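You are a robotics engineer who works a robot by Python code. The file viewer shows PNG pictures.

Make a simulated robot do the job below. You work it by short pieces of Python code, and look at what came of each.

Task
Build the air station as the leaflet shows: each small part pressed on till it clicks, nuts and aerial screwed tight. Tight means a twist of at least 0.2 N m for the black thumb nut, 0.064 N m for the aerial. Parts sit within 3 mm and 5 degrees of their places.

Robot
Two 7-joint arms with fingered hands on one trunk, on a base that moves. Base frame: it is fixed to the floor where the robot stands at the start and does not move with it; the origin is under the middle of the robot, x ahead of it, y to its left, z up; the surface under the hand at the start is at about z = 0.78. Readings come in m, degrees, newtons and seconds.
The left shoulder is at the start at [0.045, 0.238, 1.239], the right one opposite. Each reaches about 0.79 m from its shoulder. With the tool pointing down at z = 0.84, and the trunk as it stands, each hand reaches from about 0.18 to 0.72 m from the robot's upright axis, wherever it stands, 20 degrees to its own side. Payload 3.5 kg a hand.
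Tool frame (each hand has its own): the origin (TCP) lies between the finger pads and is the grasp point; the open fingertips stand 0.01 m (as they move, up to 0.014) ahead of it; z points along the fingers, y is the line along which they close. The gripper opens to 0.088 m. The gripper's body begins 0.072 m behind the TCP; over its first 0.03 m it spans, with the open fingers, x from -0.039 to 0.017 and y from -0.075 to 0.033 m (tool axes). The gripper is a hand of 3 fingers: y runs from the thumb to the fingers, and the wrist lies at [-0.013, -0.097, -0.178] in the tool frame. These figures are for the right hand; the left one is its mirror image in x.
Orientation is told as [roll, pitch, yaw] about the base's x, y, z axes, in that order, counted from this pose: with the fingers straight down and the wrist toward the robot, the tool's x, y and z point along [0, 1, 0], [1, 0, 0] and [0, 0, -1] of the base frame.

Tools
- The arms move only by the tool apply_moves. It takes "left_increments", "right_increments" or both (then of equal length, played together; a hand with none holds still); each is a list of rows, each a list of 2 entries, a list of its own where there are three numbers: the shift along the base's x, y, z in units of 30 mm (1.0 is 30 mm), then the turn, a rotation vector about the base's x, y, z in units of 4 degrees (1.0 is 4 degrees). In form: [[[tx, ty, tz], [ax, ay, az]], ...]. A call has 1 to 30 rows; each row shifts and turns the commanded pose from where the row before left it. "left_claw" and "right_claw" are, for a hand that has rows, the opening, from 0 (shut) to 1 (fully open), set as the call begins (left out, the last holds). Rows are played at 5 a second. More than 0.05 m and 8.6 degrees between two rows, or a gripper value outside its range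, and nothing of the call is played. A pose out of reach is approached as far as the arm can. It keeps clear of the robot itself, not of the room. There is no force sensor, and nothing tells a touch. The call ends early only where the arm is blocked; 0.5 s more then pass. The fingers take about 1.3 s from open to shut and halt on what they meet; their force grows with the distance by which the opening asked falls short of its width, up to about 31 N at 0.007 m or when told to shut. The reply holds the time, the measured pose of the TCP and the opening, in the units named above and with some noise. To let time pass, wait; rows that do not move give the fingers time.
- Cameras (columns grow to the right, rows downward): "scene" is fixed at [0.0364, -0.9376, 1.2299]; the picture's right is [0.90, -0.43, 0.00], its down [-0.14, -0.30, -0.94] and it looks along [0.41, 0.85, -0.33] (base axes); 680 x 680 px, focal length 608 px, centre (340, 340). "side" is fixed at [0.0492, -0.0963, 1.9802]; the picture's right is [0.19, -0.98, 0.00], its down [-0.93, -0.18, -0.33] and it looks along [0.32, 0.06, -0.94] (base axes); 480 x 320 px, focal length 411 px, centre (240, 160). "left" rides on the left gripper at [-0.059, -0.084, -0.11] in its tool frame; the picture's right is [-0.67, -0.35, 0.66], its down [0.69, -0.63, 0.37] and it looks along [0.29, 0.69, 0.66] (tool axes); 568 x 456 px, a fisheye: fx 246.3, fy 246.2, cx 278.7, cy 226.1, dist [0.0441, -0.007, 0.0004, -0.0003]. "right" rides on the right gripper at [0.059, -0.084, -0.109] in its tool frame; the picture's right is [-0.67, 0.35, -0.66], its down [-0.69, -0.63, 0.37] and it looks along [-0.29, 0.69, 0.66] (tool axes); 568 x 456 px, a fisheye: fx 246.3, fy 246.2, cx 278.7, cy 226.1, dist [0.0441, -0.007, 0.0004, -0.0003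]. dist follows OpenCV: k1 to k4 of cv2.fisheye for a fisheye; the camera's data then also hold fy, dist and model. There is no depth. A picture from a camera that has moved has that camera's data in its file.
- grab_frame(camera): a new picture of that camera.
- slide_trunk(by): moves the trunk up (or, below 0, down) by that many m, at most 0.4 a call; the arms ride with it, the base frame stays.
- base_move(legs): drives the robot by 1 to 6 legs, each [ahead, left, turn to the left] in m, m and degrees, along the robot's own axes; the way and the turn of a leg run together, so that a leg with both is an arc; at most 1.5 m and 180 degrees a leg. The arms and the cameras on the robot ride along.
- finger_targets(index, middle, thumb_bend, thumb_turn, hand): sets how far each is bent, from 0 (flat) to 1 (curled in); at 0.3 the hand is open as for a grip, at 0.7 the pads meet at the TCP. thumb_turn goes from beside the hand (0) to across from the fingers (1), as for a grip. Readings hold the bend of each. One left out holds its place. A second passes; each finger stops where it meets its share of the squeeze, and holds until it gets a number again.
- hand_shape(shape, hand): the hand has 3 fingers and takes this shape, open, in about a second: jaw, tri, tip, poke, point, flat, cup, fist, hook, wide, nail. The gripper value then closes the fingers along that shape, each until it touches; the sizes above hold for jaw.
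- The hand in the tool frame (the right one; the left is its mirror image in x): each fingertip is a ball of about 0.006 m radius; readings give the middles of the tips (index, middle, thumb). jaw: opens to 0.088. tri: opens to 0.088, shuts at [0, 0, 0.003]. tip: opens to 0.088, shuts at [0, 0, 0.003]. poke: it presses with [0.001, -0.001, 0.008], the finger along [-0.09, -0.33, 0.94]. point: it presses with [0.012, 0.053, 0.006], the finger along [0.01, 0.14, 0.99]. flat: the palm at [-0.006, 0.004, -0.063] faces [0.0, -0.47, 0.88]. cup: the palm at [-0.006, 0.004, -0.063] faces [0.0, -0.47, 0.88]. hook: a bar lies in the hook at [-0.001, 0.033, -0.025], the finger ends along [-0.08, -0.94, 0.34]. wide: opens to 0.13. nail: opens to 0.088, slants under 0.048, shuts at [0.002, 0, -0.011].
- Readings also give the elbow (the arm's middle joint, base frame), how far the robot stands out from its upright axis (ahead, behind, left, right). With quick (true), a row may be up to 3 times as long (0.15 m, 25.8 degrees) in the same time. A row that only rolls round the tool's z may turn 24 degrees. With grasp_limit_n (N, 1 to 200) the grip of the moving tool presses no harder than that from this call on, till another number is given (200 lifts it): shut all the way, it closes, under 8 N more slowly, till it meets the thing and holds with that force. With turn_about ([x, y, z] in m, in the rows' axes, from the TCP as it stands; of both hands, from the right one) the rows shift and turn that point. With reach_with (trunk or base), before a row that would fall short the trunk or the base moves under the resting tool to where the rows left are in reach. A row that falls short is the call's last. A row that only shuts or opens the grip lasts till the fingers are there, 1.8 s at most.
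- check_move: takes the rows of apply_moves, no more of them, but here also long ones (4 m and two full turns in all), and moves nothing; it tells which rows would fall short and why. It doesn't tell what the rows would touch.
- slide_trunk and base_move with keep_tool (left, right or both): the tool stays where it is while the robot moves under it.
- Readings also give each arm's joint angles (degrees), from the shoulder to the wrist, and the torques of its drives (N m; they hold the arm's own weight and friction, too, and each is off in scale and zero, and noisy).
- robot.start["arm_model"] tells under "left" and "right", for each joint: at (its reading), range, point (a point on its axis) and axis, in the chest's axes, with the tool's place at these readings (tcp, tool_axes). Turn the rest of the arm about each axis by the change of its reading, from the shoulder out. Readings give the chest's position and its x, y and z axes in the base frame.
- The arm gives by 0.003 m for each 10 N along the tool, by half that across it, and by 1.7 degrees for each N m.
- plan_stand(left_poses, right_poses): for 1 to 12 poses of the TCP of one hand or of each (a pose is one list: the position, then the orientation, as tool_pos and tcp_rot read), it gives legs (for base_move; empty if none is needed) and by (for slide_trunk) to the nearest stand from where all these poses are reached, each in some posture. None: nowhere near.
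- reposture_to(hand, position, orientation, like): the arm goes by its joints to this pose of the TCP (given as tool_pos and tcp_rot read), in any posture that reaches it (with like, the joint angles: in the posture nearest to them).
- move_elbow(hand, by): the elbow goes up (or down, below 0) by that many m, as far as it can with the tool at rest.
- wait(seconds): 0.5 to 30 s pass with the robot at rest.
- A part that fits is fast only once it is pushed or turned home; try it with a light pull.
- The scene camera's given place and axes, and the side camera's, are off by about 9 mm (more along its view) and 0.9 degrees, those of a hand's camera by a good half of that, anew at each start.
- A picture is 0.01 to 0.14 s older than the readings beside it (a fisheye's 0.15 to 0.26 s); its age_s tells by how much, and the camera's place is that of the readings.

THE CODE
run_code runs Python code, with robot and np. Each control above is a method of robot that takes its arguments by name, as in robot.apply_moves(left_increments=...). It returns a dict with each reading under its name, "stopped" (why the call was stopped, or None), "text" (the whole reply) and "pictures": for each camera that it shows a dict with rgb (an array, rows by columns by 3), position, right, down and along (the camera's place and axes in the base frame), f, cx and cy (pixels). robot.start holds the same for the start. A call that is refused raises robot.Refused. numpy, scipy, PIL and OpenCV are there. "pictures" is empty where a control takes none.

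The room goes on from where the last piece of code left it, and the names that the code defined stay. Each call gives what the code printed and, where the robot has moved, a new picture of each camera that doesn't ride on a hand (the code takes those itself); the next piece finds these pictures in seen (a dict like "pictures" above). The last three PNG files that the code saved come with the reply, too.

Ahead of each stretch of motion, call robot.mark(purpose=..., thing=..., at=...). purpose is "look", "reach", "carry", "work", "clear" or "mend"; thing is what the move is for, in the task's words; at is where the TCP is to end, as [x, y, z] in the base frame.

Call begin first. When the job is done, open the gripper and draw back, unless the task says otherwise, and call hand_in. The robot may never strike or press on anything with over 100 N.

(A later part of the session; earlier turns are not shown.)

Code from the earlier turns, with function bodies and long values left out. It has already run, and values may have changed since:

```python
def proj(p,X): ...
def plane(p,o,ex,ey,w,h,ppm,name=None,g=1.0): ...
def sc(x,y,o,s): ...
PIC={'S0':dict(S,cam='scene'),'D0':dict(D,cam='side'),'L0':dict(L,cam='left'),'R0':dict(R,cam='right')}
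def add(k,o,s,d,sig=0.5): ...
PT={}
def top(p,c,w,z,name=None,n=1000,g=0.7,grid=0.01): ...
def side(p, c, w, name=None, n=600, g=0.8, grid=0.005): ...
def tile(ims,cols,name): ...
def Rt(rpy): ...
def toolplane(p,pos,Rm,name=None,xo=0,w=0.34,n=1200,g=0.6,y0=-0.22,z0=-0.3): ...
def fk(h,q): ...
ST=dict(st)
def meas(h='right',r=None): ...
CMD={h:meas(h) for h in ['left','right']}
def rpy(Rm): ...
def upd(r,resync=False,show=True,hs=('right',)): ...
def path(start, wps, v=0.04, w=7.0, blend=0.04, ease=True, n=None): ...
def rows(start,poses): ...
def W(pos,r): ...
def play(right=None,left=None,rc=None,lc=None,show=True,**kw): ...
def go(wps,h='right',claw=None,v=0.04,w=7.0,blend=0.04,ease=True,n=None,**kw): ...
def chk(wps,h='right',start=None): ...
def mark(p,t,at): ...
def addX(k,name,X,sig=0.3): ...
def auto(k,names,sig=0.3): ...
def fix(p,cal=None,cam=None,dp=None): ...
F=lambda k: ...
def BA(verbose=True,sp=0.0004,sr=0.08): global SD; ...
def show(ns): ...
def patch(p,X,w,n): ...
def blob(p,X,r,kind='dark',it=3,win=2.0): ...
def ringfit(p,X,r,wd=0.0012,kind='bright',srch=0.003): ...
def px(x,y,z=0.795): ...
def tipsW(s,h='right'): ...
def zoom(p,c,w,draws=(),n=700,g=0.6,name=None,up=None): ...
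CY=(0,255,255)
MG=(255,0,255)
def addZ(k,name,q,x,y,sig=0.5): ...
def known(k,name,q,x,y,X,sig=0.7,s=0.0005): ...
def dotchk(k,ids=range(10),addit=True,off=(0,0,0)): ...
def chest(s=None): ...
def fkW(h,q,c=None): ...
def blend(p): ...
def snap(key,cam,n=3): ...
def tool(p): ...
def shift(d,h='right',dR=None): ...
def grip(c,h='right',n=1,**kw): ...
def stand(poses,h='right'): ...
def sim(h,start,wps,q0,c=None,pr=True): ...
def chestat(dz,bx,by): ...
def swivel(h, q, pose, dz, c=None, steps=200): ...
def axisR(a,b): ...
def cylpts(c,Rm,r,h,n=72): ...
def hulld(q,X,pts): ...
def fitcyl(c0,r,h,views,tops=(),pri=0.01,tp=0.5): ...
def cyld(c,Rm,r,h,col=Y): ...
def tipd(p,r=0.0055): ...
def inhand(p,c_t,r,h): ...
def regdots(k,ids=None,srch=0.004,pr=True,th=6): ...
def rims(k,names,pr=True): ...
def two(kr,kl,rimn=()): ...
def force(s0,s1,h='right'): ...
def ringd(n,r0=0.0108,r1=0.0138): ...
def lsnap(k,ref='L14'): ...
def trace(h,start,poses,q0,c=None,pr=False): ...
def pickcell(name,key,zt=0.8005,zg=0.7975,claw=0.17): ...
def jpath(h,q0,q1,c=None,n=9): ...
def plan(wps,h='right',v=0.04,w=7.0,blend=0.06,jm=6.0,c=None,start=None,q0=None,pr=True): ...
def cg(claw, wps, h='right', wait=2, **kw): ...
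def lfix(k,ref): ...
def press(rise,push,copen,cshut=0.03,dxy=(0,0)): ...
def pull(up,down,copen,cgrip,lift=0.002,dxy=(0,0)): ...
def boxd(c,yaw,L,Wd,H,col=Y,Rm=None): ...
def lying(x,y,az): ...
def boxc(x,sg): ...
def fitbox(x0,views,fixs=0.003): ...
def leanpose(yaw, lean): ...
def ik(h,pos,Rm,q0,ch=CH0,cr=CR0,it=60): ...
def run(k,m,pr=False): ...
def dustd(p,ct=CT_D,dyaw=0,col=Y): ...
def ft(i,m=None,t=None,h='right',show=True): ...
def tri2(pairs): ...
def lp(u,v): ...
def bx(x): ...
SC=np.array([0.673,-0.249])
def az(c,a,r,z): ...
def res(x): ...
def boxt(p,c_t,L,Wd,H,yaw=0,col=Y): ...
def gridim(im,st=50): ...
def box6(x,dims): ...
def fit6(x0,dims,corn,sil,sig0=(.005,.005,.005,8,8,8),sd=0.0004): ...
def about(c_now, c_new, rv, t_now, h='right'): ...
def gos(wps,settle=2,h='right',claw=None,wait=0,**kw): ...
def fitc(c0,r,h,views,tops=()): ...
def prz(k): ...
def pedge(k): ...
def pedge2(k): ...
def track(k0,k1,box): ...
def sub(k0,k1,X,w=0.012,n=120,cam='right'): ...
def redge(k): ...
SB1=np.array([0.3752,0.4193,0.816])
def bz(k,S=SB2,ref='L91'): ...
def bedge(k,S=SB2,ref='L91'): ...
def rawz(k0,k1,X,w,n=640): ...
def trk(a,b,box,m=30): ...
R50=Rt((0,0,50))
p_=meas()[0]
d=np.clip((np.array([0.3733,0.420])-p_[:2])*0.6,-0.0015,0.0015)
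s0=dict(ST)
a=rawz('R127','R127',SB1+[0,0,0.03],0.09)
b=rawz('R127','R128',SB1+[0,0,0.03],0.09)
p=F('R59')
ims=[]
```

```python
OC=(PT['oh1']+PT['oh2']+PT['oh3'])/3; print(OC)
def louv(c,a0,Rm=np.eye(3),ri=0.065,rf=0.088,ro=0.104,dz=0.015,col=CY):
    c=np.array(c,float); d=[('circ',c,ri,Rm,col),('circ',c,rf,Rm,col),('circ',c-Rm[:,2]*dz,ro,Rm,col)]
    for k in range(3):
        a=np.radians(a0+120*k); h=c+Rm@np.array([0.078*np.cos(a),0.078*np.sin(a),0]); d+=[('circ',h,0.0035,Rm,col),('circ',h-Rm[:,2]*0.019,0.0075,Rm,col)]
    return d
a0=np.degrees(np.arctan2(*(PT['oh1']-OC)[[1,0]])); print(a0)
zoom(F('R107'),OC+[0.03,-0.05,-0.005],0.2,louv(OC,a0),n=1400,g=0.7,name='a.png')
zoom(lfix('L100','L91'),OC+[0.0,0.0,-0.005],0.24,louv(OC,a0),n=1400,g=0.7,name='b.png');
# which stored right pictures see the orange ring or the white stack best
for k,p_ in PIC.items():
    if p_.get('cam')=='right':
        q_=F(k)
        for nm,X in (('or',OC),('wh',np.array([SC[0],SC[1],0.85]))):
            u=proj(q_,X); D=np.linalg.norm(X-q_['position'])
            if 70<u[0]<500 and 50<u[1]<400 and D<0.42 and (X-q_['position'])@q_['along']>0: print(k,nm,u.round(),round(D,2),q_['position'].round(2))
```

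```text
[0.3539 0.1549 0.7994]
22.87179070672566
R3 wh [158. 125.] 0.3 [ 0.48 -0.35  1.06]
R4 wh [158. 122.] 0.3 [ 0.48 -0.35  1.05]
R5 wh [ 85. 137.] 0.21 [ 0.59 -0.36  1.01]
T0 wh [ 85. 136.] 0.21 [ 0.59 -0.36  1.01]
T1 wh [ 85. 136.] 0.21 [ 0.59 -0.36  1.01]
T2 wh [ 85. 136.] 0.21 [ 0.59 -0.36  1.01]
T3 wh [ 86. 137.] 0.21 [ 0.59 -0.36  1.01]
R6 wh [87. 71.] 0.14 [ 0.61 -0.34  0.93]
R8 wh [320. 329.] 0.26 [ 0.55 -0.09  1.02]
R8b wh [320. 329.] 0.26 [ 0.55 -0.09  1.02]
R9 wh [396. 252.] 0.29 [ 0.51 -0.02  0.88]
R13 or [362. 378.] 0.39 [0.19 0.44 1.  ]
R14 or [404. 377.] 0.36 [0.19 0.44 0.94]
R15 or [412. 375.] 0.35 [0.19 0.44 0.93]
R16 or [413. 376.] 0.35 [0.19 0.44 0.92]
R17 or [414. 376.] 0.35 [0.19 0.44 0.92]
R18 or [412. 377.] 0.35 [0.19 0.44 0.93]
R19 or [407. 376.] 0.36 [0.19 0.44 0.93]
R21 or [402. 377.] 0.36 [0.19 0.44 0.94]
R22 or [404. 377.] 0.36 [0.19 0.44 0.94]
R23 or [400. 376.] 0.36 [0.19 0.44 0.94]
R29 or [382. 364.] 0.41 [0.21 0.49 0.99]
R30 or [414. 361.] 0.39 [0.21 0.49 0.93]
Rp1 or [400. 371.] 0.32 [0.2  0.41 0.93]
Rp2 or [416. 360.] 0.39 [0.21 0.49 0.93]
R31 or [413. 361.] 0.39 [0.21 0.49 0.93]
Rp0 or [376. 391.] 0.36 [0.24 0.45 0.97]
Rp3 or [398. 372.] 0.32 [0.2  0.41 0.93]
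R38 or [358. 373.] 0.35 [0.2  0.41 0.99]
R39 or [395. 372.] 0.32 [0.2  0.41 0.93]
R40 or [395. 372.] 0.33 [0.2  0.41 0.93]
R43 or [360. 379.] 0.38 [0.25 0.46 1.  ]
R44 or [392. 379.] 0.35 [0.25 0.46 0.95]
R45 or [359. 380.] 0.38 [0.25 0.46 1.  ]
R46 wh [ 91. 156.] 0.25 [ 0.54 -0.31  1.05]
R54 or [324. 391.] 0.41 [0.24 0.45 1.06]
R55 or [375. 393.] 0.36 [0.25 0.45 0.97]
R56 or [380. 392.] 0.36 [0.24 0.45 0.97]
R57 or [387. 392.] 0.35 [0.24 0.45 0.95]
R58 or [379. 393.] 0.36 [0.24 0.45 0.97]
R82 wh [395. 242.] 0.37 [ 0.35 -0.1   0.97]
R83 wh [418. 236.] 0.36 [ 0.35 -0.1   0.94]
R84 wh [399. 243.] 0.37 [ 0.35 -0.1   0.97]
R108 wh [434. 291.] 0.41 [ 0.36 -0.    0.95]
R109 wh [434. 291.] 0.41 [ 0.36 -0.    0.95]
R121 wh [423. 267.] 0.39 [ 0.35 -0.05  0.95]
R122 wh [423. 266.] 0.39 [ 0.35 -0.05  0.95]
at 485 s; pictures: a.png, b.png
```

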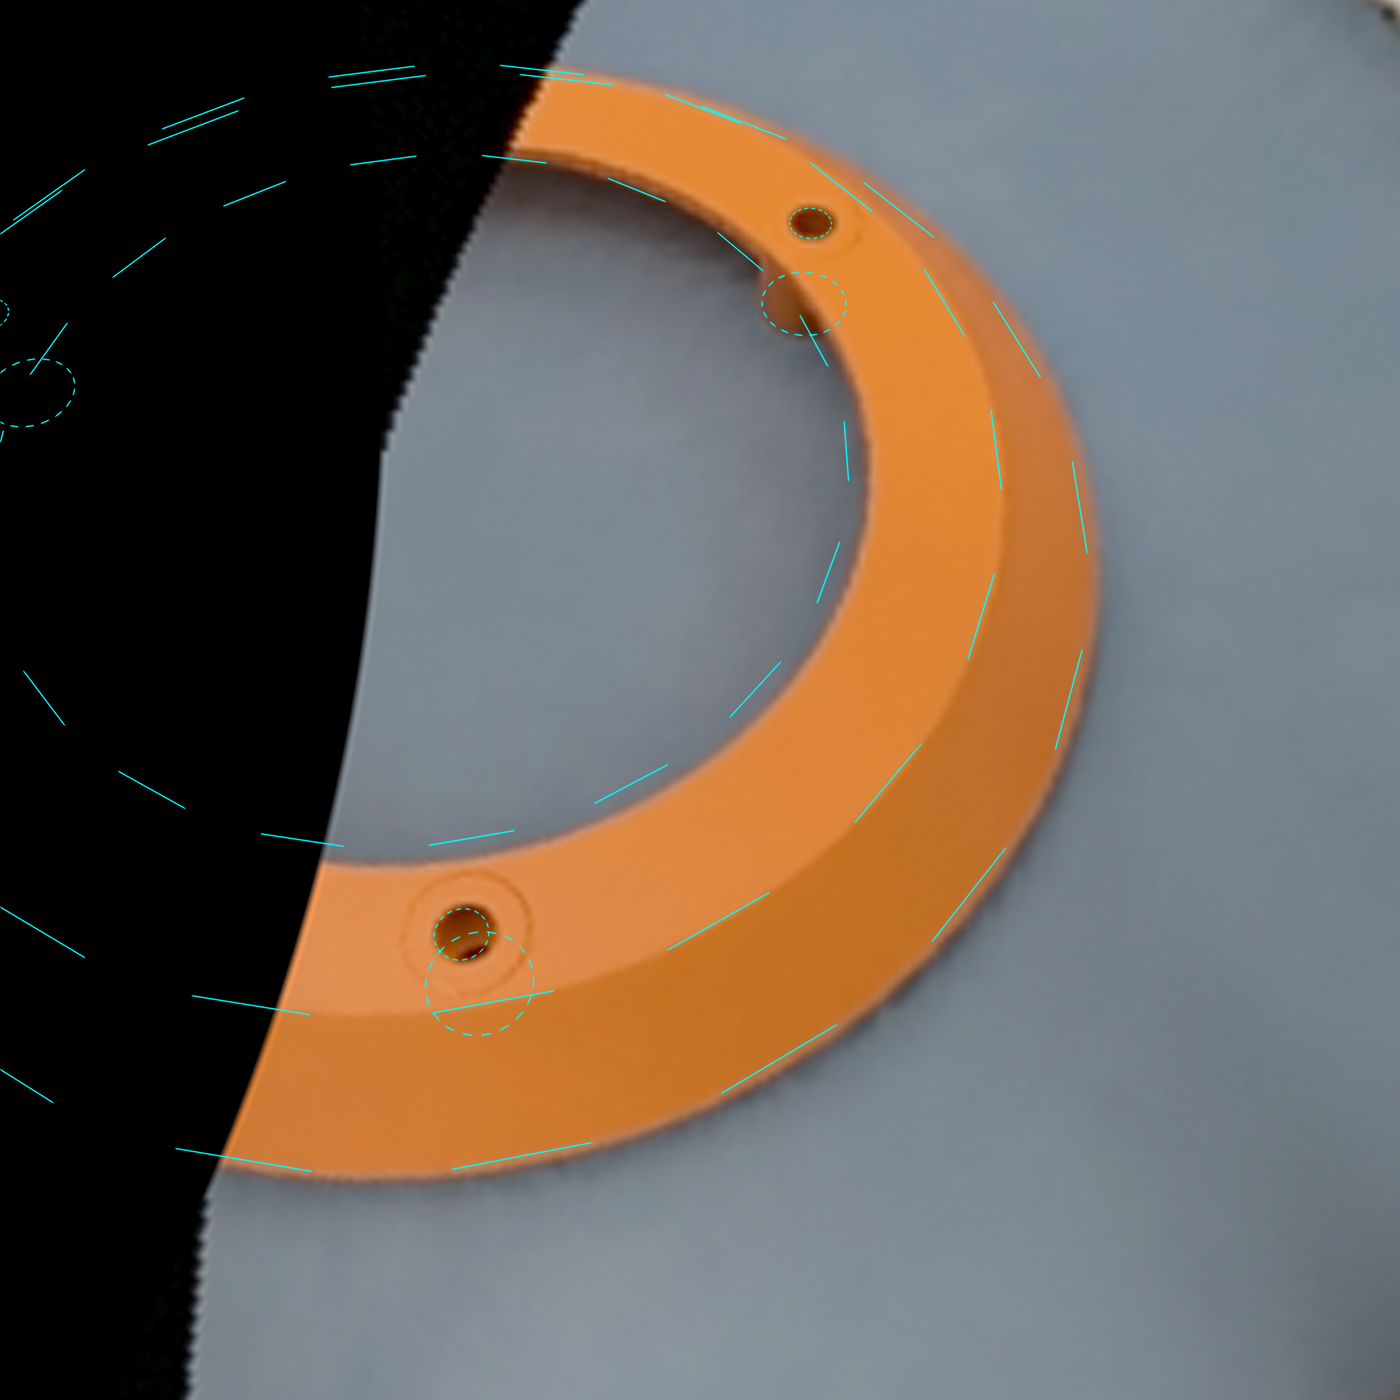

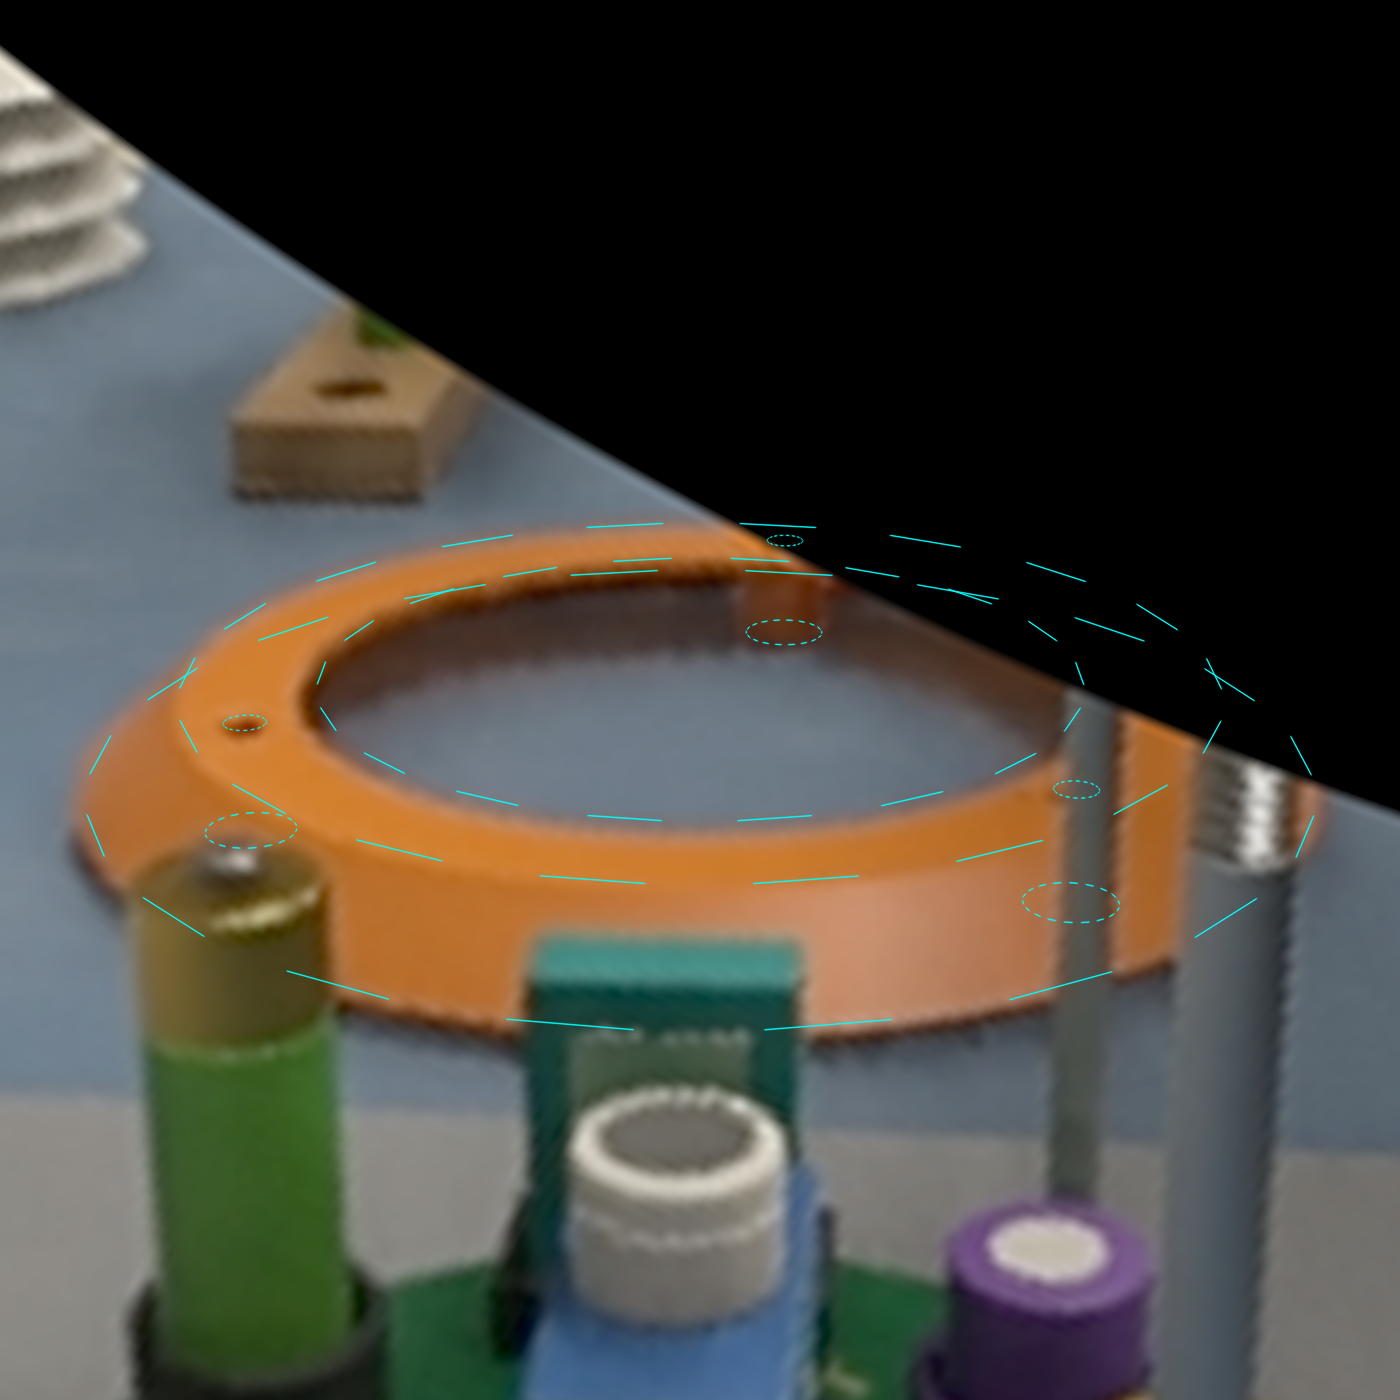

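```python
WC=(PT['wh1']+PT['wh2']+PT['wh3'])/3; aw=np.degrees(np.arctan2(*(PT['wh1']-WC)[[1,0]])); print(WC,aw)
def louv(c,a0,Rm=np.eye(3),ri=0.068,rf=0.088,ro=0.106,dz=0.015,col=CY,boss=True):
    c=np.array(c,float); d=[('circ',c,ri,Rm,col),('circ',c,rf,Rm,col),('circ',c-Rm[:,2]*dz,ro,Rm,col)]
    for k in range(3):
        a=np.radians(a0+120*k); h=c+Rm@np.array([0.078*np.cos(a),0.078*np.sin(a),0]); d+=[('circ',h,0.0039,Rm,col)]
        if boss: d+=[('circ',h-Rm[:,2]*0.019,0.0085,Rm,col)]
    return d
zoom(F('R9'),WC+[0,0,-0.03],0.25,louv(WC,aw,col=MG),n=1400,g=0.8,name='a.png')
zoom(F('R8'),WC+[0,0,-0.01],0.27,louv(WC,aw,col=MG),n=1400,g=0.8,name='b.png');
zoom(F('R6'),WC+[-0.02,-0.06,-0.03],0.15,louv(WC,aw,col=MG),n=1400,g=0.8,name='c.png');
```

```text
[ 0.6724 -0.2489  0.8566] 28.890444466707162
at 485 s; pictures: a.png, b.png, c.png
```

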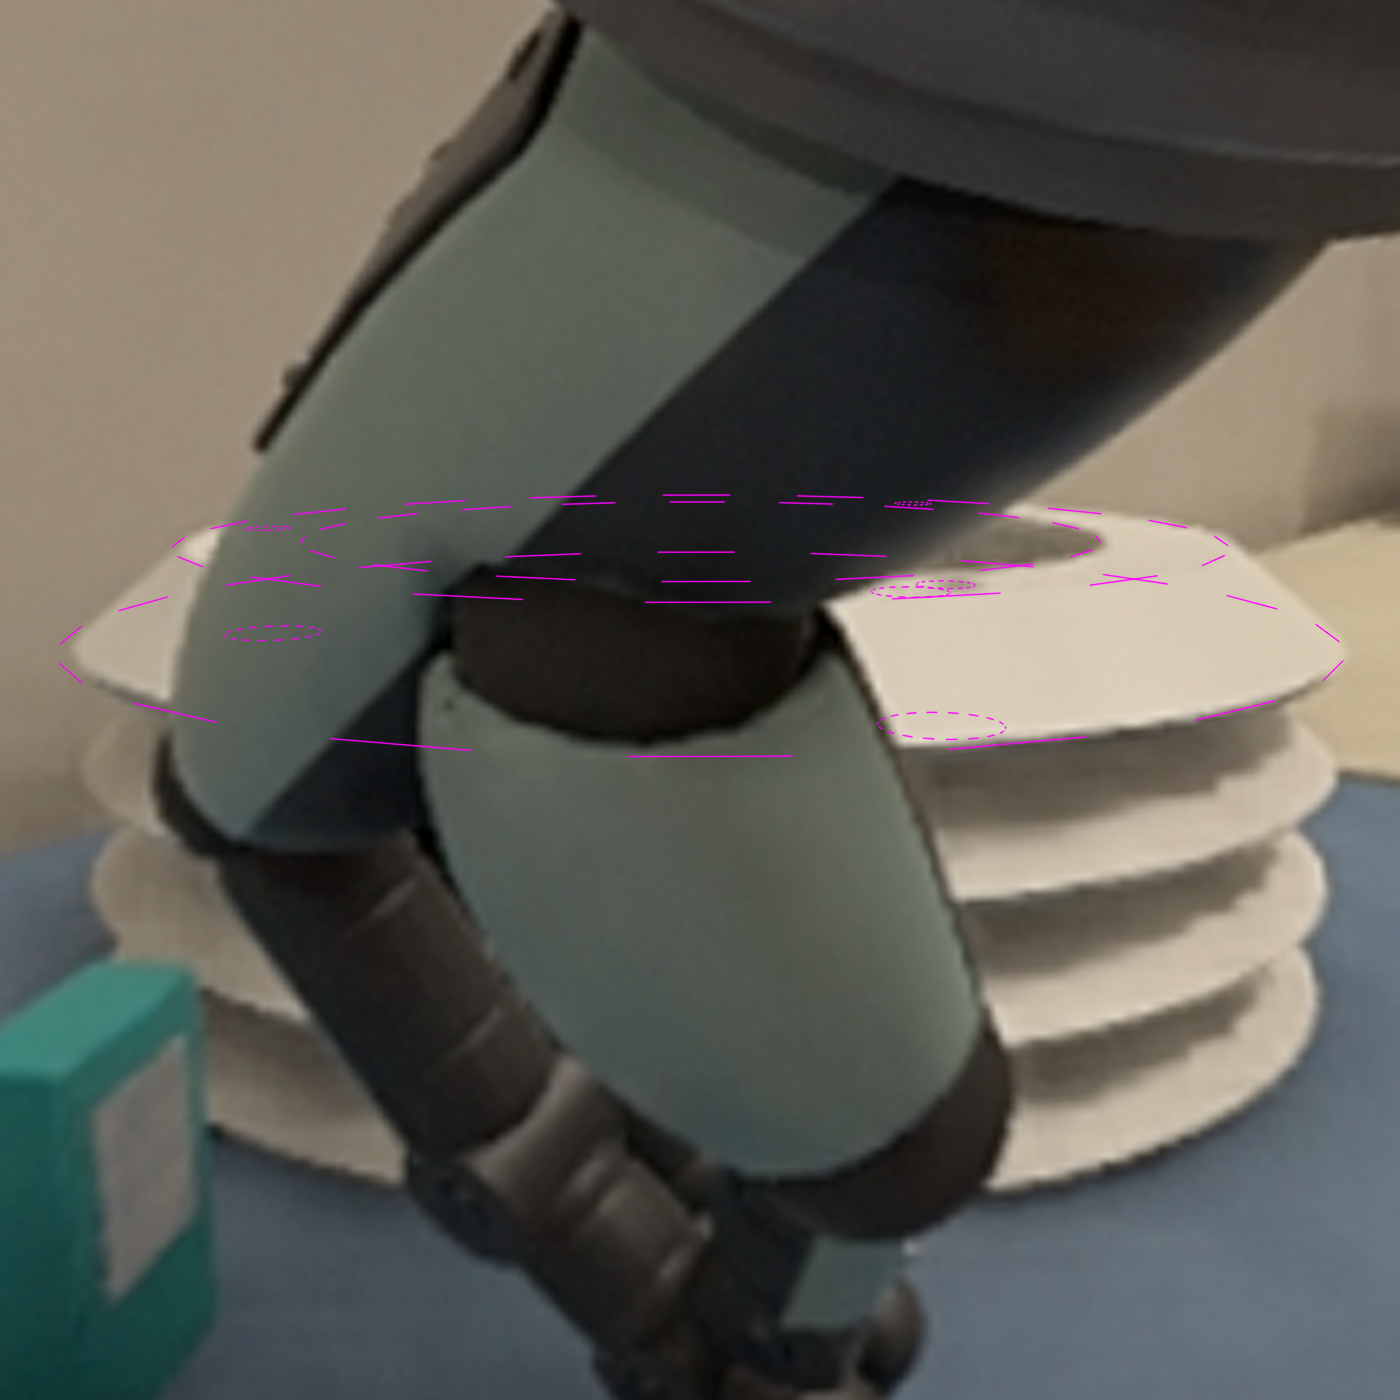

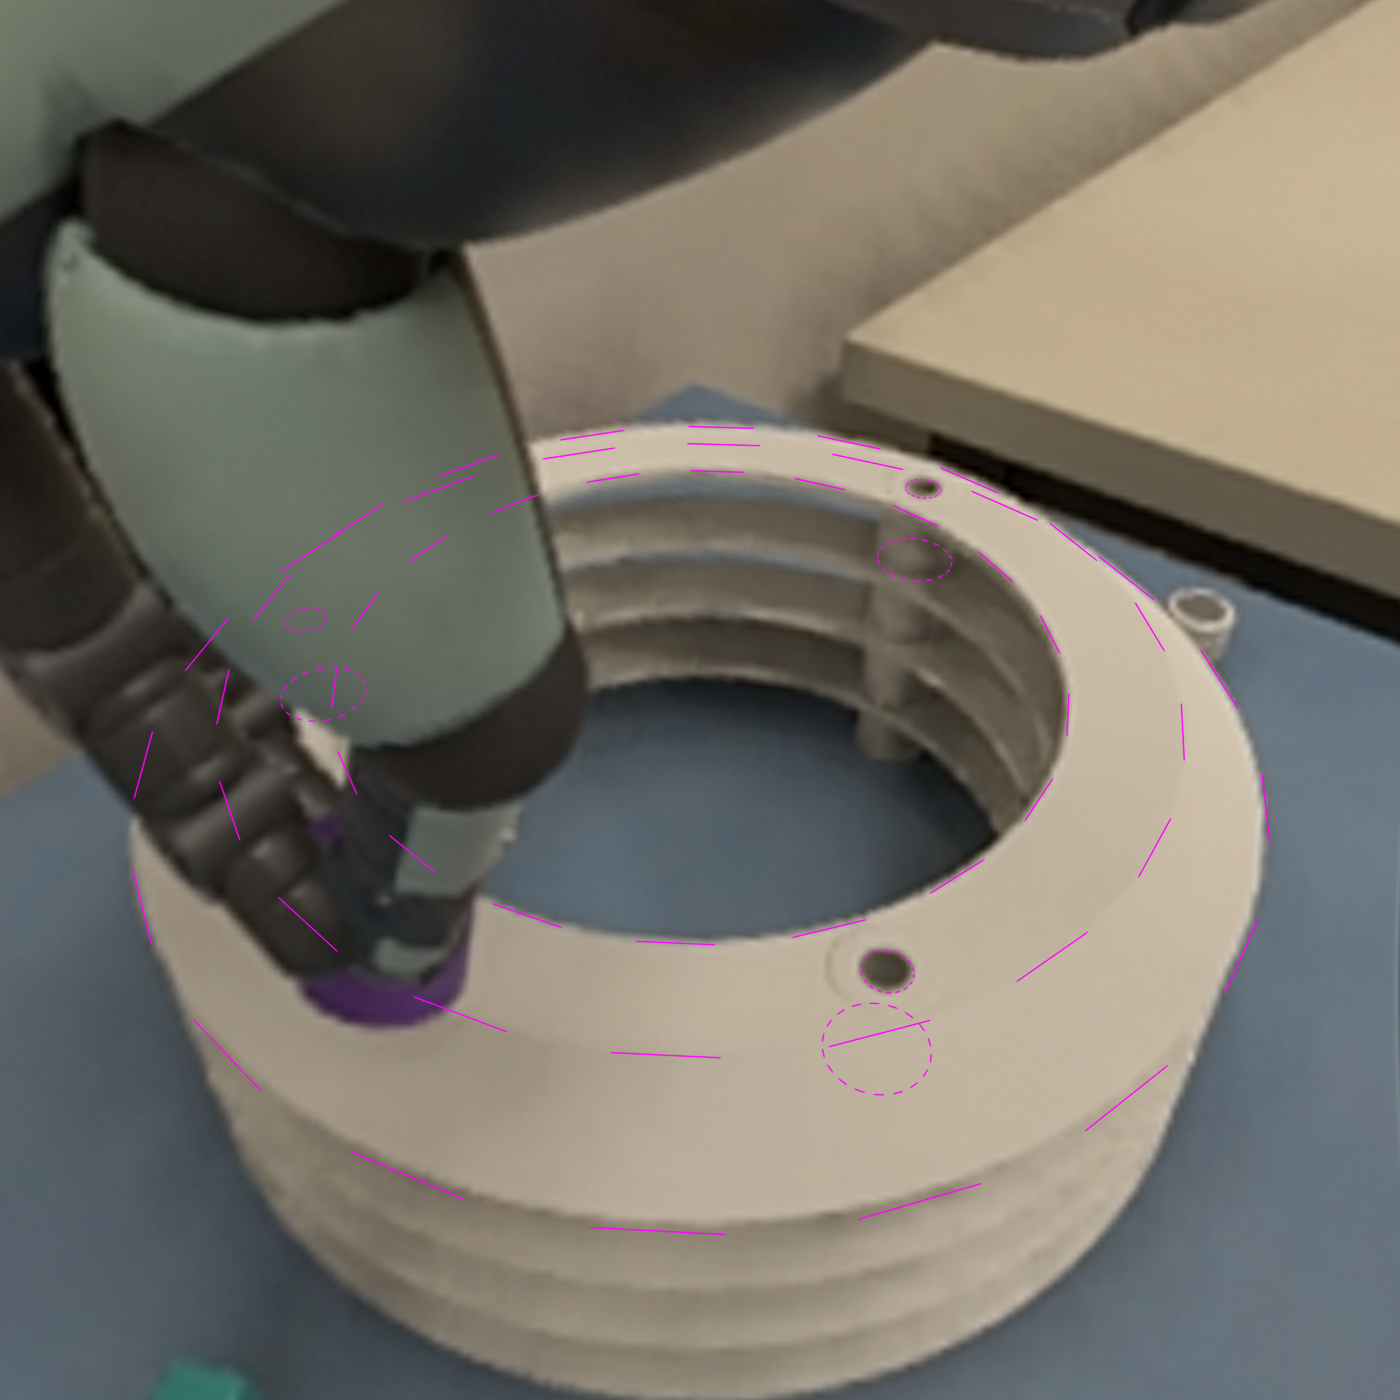

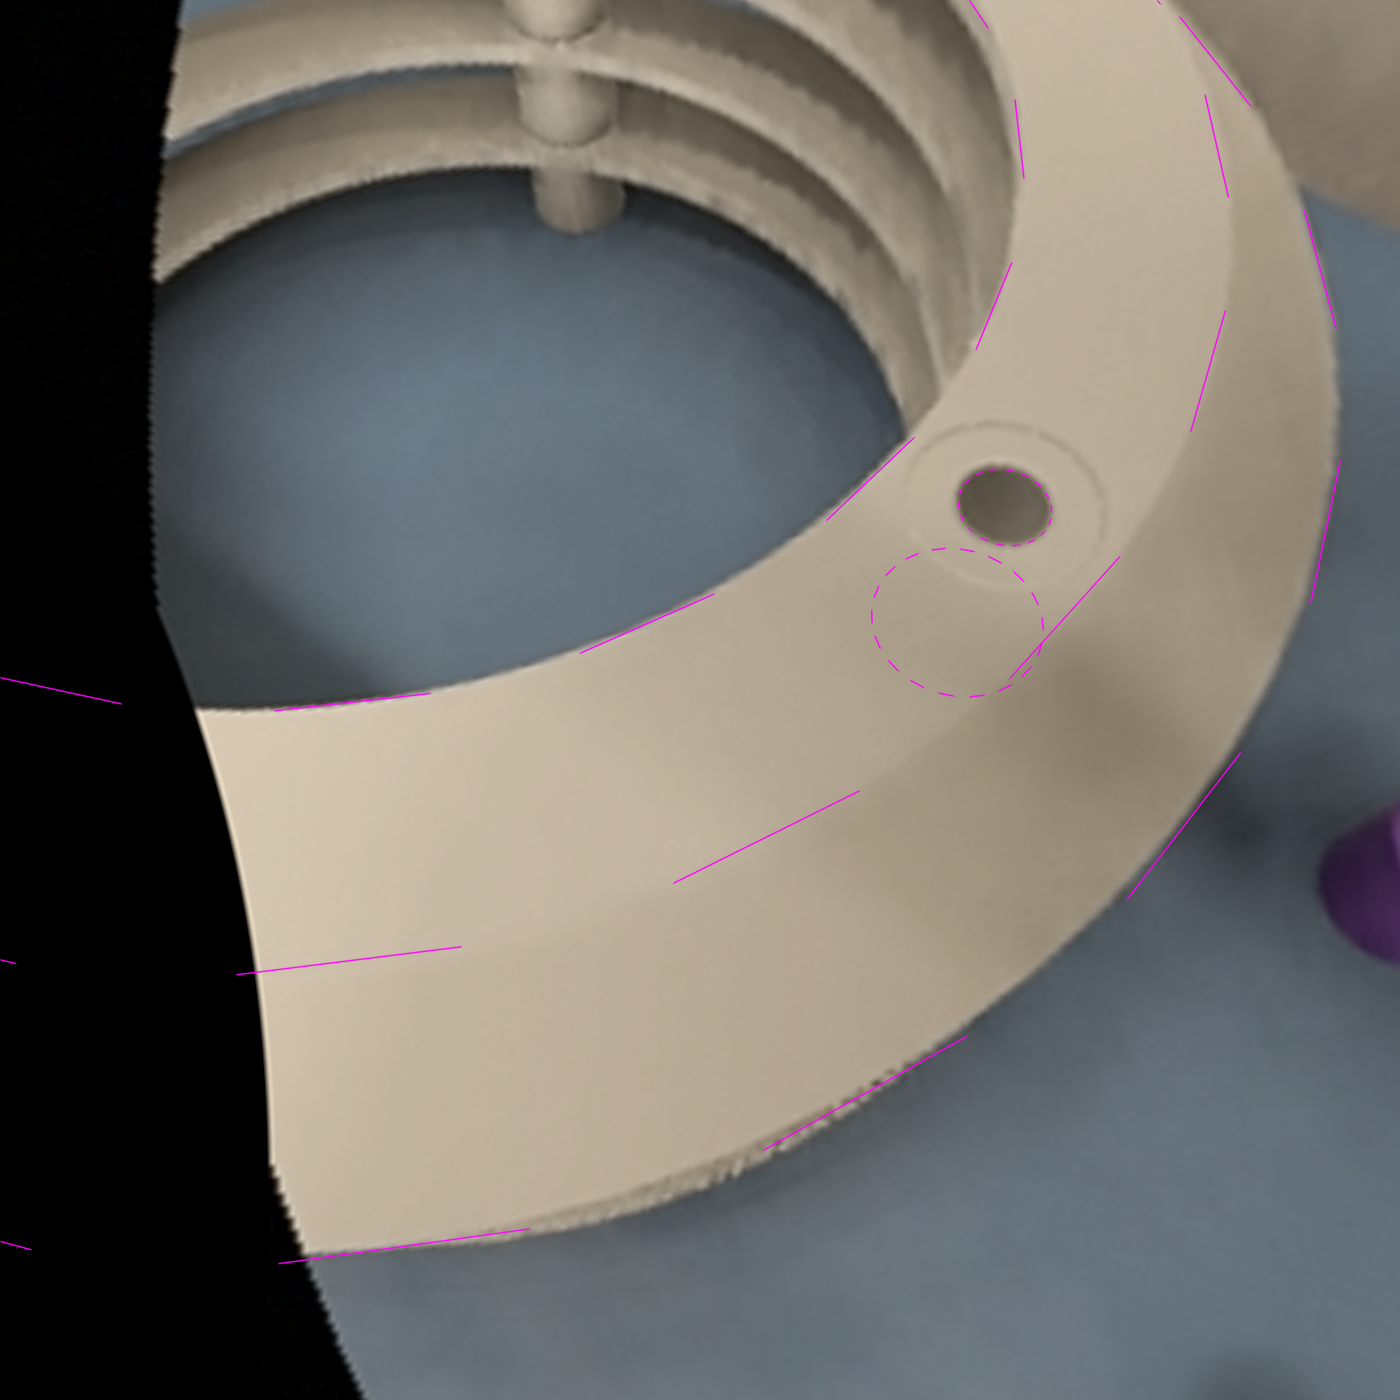

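```python
def RL(yaw,tilt): return Rt((0,-tilt,yaw))
def lgrip(c,yaw,tilt=15,rg=0.0874,dz=-0.0071):
    Rm=RL(yaw,tilt); u=np.array([np.cos(np.radians(yaw)),np.sin(np.radians(yaw)),0])
    return (np.array(c,float)-rg*u+0.001*Rm[:,0]+[0,0,dz],Rm)
def up(P,dz): return (P[0]+[0,0,dz],P[1])
BC=np.array([0.336,0.400,0.0])
G=lgrip(WC,35); print(G[0], F('L101')['position'])
wA=[W((0.3737,0.419,0.945),R50),W((0.44,0.2,0.97),(0,-5,45)),W((0.55,-0.15,0.96),(0,-12,38)),up(G,0.09),up(G,0.04)]
sA=plan(wA,v=0.045,blend=0.05); qA=plan.q
sB=plan([G],start=sA[-1],q0=qA); qB=plan.q
wC=[up(G,0.07),lgrip((0.52,-0.08,0.965),60),lgrip((0.41,0.18,0.97),100),lgrip((0.336,0.40,0.965),126),lgrip((0.336,0.40,0.94),126)]
sC=plan(wC,start=G,q0=qB,v=0.035,w=6); qC=plan.q
sD=plan([lgrip((0.336,0.40,0.812),126)],start=sC[-1],q0=qC)
```

```text
[ 0.6003 -0.2982  0.8495] [0.313  0.6095 0.9643]
rows 38 q2 max 85 q range [56, -3, -90, 52, 72, -66, -51] [107, 85, -51, 118, 150, -30, 83] end [56, 69, -51, 52, 147, -55, -51] ikerr 0.0001 elbow z min 1.09 end el [ 0.22 -0.32  1.09]
rows 3 q2 max 69 q range [53, 64, -51, 46, 146, -56, -55] [56, 69, -47, 52, 147, -55, -51] end [53, 64, -47, 46, 146, -56, -55] ikerr 0.0001 elbow z min 1.06 end el [ 0.22 -0.31  1.06]
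rows 29 q2 max 86 q range [45, 11, -62, 46, 137, -82, -55] [86, 86, -41, 105, 146, -54, -33] end [84, 11, -62, 65, 141, -81, -44] ikerr 0.0001 elbow z min 1.07 end el [ 0.34 -0.03  1.07]
rows 6 q2 max 11 q range [74, 3, -65, 50, 135, -81, -60] [84, 11, -62, 65, 141, -79, -44] end [74, 3, -65, 50, 135, -79, -60] ikerr 0.0001 elbow z min 1.01 end el [ 0.31 -0.    1.01]
at 485 s; pictures: none, as the robot has not moved
```

```python
for j in robot.start['arm_model']['right']['joints'] if isinstance(robot.start['arm_model']['right'],dict) and 'joints' in robot.start['arm_model']['right'] else []:
    print(j['range'])
chk(wA+[G]+wC+[lgrip((0.336,0.40,0.812),126)]);
Q,E=trace('right',CMD['right'],sA,ST['right_joint angles']); print(Q.round().astype(int)[::2]); print(np.array([x[0] for x in sA])[::2].round(3))
```

```text
every row is in reach
right fingertips at the last pose, as now bent (base frame): [[0.376, 0.337, 0.803], [0.386, 0.346, 0.803], [0.394, 0.32, 0.797]]
[[100  -3 -90  74  72 -59  79]
 [105   1 -85  78  79 -64  78]
 [107  10 -84  87  81 -66  81]
 [105  21 -84  98  78 -66  82]
 [103  33 -84 108  75 -64  81]
 [100  45 -84 114  74 -61  77]
 [ 96  56 -84 118  73 -54  68]
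 [ 93  66 -84 118  75 -47  57]
 [ 91  72 -84 116  78 -41  47]
 [ 89  77 -85 114  84 -36  36]
 [ 88  80 -86 111  91 -33  25]
 [ 86  82 -85 107  99 -31  13]
 [ 83  84 -83 103 109 -30   1]
 [ 79  85 -80  98 119 -31 -10]
 [ 75  85 -76  92 128 -34 -21]
 [ 70  84 -71  84 138 -38 -32]
 [ 67  82 -67  74 146 -44 -40]
 [ 63  78 -61  63 149 -51 -45]
 [ 60  73 -55  55 149 -55 -48]
 [ 56  69 -51  52 147 -55 -51]]
[[ 0.374  0.419  0.88 ]
 [ 0.378  0.405  0.938]
 [ 0.393  0.355  0.952]
 [ 0.411  0.294  0.959]
 [ 0.43   0.232  0.966]
 [ 0.45   0.167  0.969]
 [ 0.471  0.102  0.967]
 [ 0.487  0.049  0.966]
 [ 0.5    0.008  0.965]
 [ 0.511 -0.027  0.964]
 [ 0.521 -0.058  0.963]
 [ 0.531 -0.089  0.962]
 [ 0.54  -0.119  0.961]
 [ 0.551 -0.151  0.959]
 [ 0.562 -0.187  0.955]
 [ 0.576 -0.226  0.949]
 [ 0.588 -0.262  0.944]
 [ 0.598 -0.29   0.932]
 [ 0.6   -0.298  0.901]]
at 485 s; pictures: scene, side
```

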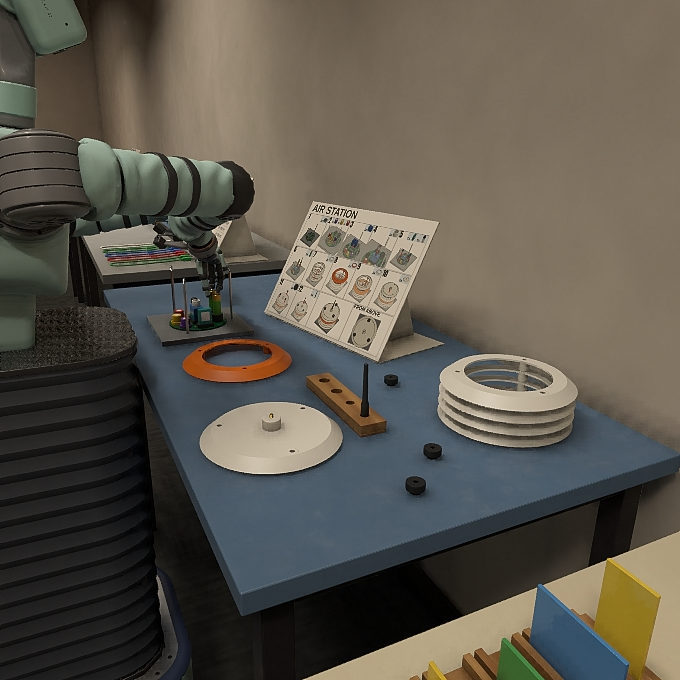

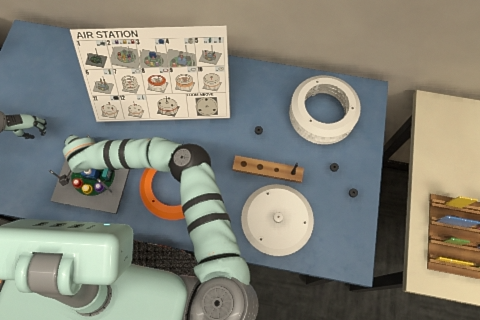

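```python
for mid in [[W((0.47,0.2,0.96),(0,-8,55)),W((0.57,-0.1,0.95),(0,-15,45))],[W((0.47,0.2,0.96),(0,-12,65)),W((0.58,-0.08,0.95),(0,-15,50))],[W((0.46,0.22,0.955),(0,-15,75)),W((0.58,-0.08,0.945),(0,-15,55))]]:
    wA=[W((0.3737,0.419,0.945),R50)]+mid+[up(G,0.08),up(G,0.04)]
    sA=plan(wA,v=0.045,blend=0.045)
```

```text
rows 34 q2 max 78 q range [56, -3, -90, 52, 72, -65, -50] [107, 78, -50, 109, 148, -31, 79] end [56, 69, -50, 52, 146, -56, -50] ikerr 0.0001 elbow z min 1.09 end el [ 0.22 -0.32  1.09]
rows 33 q2 max 76 q range [56, -3, -90, 52, 72, -65, -50] [107, 76, -49, 106, 147, -33, 79] end [56, 69, -49, 52, 146, -56, -50] ikerr 0.0001 elbow z min 1.09 end el [ 0.22 -0.32  1.09]
rows 34 q2 max 75 q range [55, -3, -90, 52, 72, -65, -50] [107, 75, -49, 102, 146, -34, 79] end [55, 69, -49, 52, 146, -56, -50] ikerr 0.0001 elbow z min 1.09 end el [ 0.22 -0.32  1.09]
at 485 s; pictures: none, as the robot has not moved
```

```python
wA=[W((0.3737,0.419,0.945),R50),W((0.47,0.2,0.96),(0,-12,65)),W((0.58,-0.08,0.95),(0,-15,50)),up(G,0.08),up(G,0.04)]
sA=plan(wA,v=0.045,blend=0.045)
mark('reach','white louvre',G[0])
play(right=[CMD['right']]*2+sA[:26],rc=0.27,grasp_limit_n=200)
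play(right=sA[26:]+[sA[-1]],rc=0.6)
snap('R129','right'); snap('L108','left'); p=F('R129'); print(ST['right_fingertips'])
zoom(p,WC+[-0.03,-0.02,0],0.28,louv(WC,aw,col=MG,boss=False)+tipd(p),n=1400,g=0.8,name='a.png')
zoom(lfix('L108','L101'),BC+[0,0,0.82],0.2,(),n=1200,name='b.png');
```

```text
rows 33 q2 max 76 q range [56, -3, -90, 52, 72, -65, -50] [107, 76, -49, 106, 147, -33, 79] end [56, 69, -49, 52, 146, -56, -50] ikerr 0.0001 elbow z min 1.09 end el [ 0.22 -0.32  1.09]
t492.0 right [ 0.5842 -0.1555  0.9429] [  0.4 -14.9  44.8] err mm [-2.7 -1.5 -0.2] w 0.0234 q [66, 76, -62, 81, 136, -43, -33] el [0.22, -0.33, 1.13]
t494.5 right [ 0.6004 -0.2965  0.8887] [  0.1 -14.9  34.8] err mm [ 0.1  1.7 -0.8] w 0.0515 q [54, 69, -46, 54, 142, -55, -48] el [0.21, -0.33, 1.08]
[[0.0053, 0.0321, 0.0031], [-0.01, 0.0329, 0.0024], [0.0003, -0.0327, 0.0024]]
at 495 s; pictures: scene, side, a.png, b.png
```

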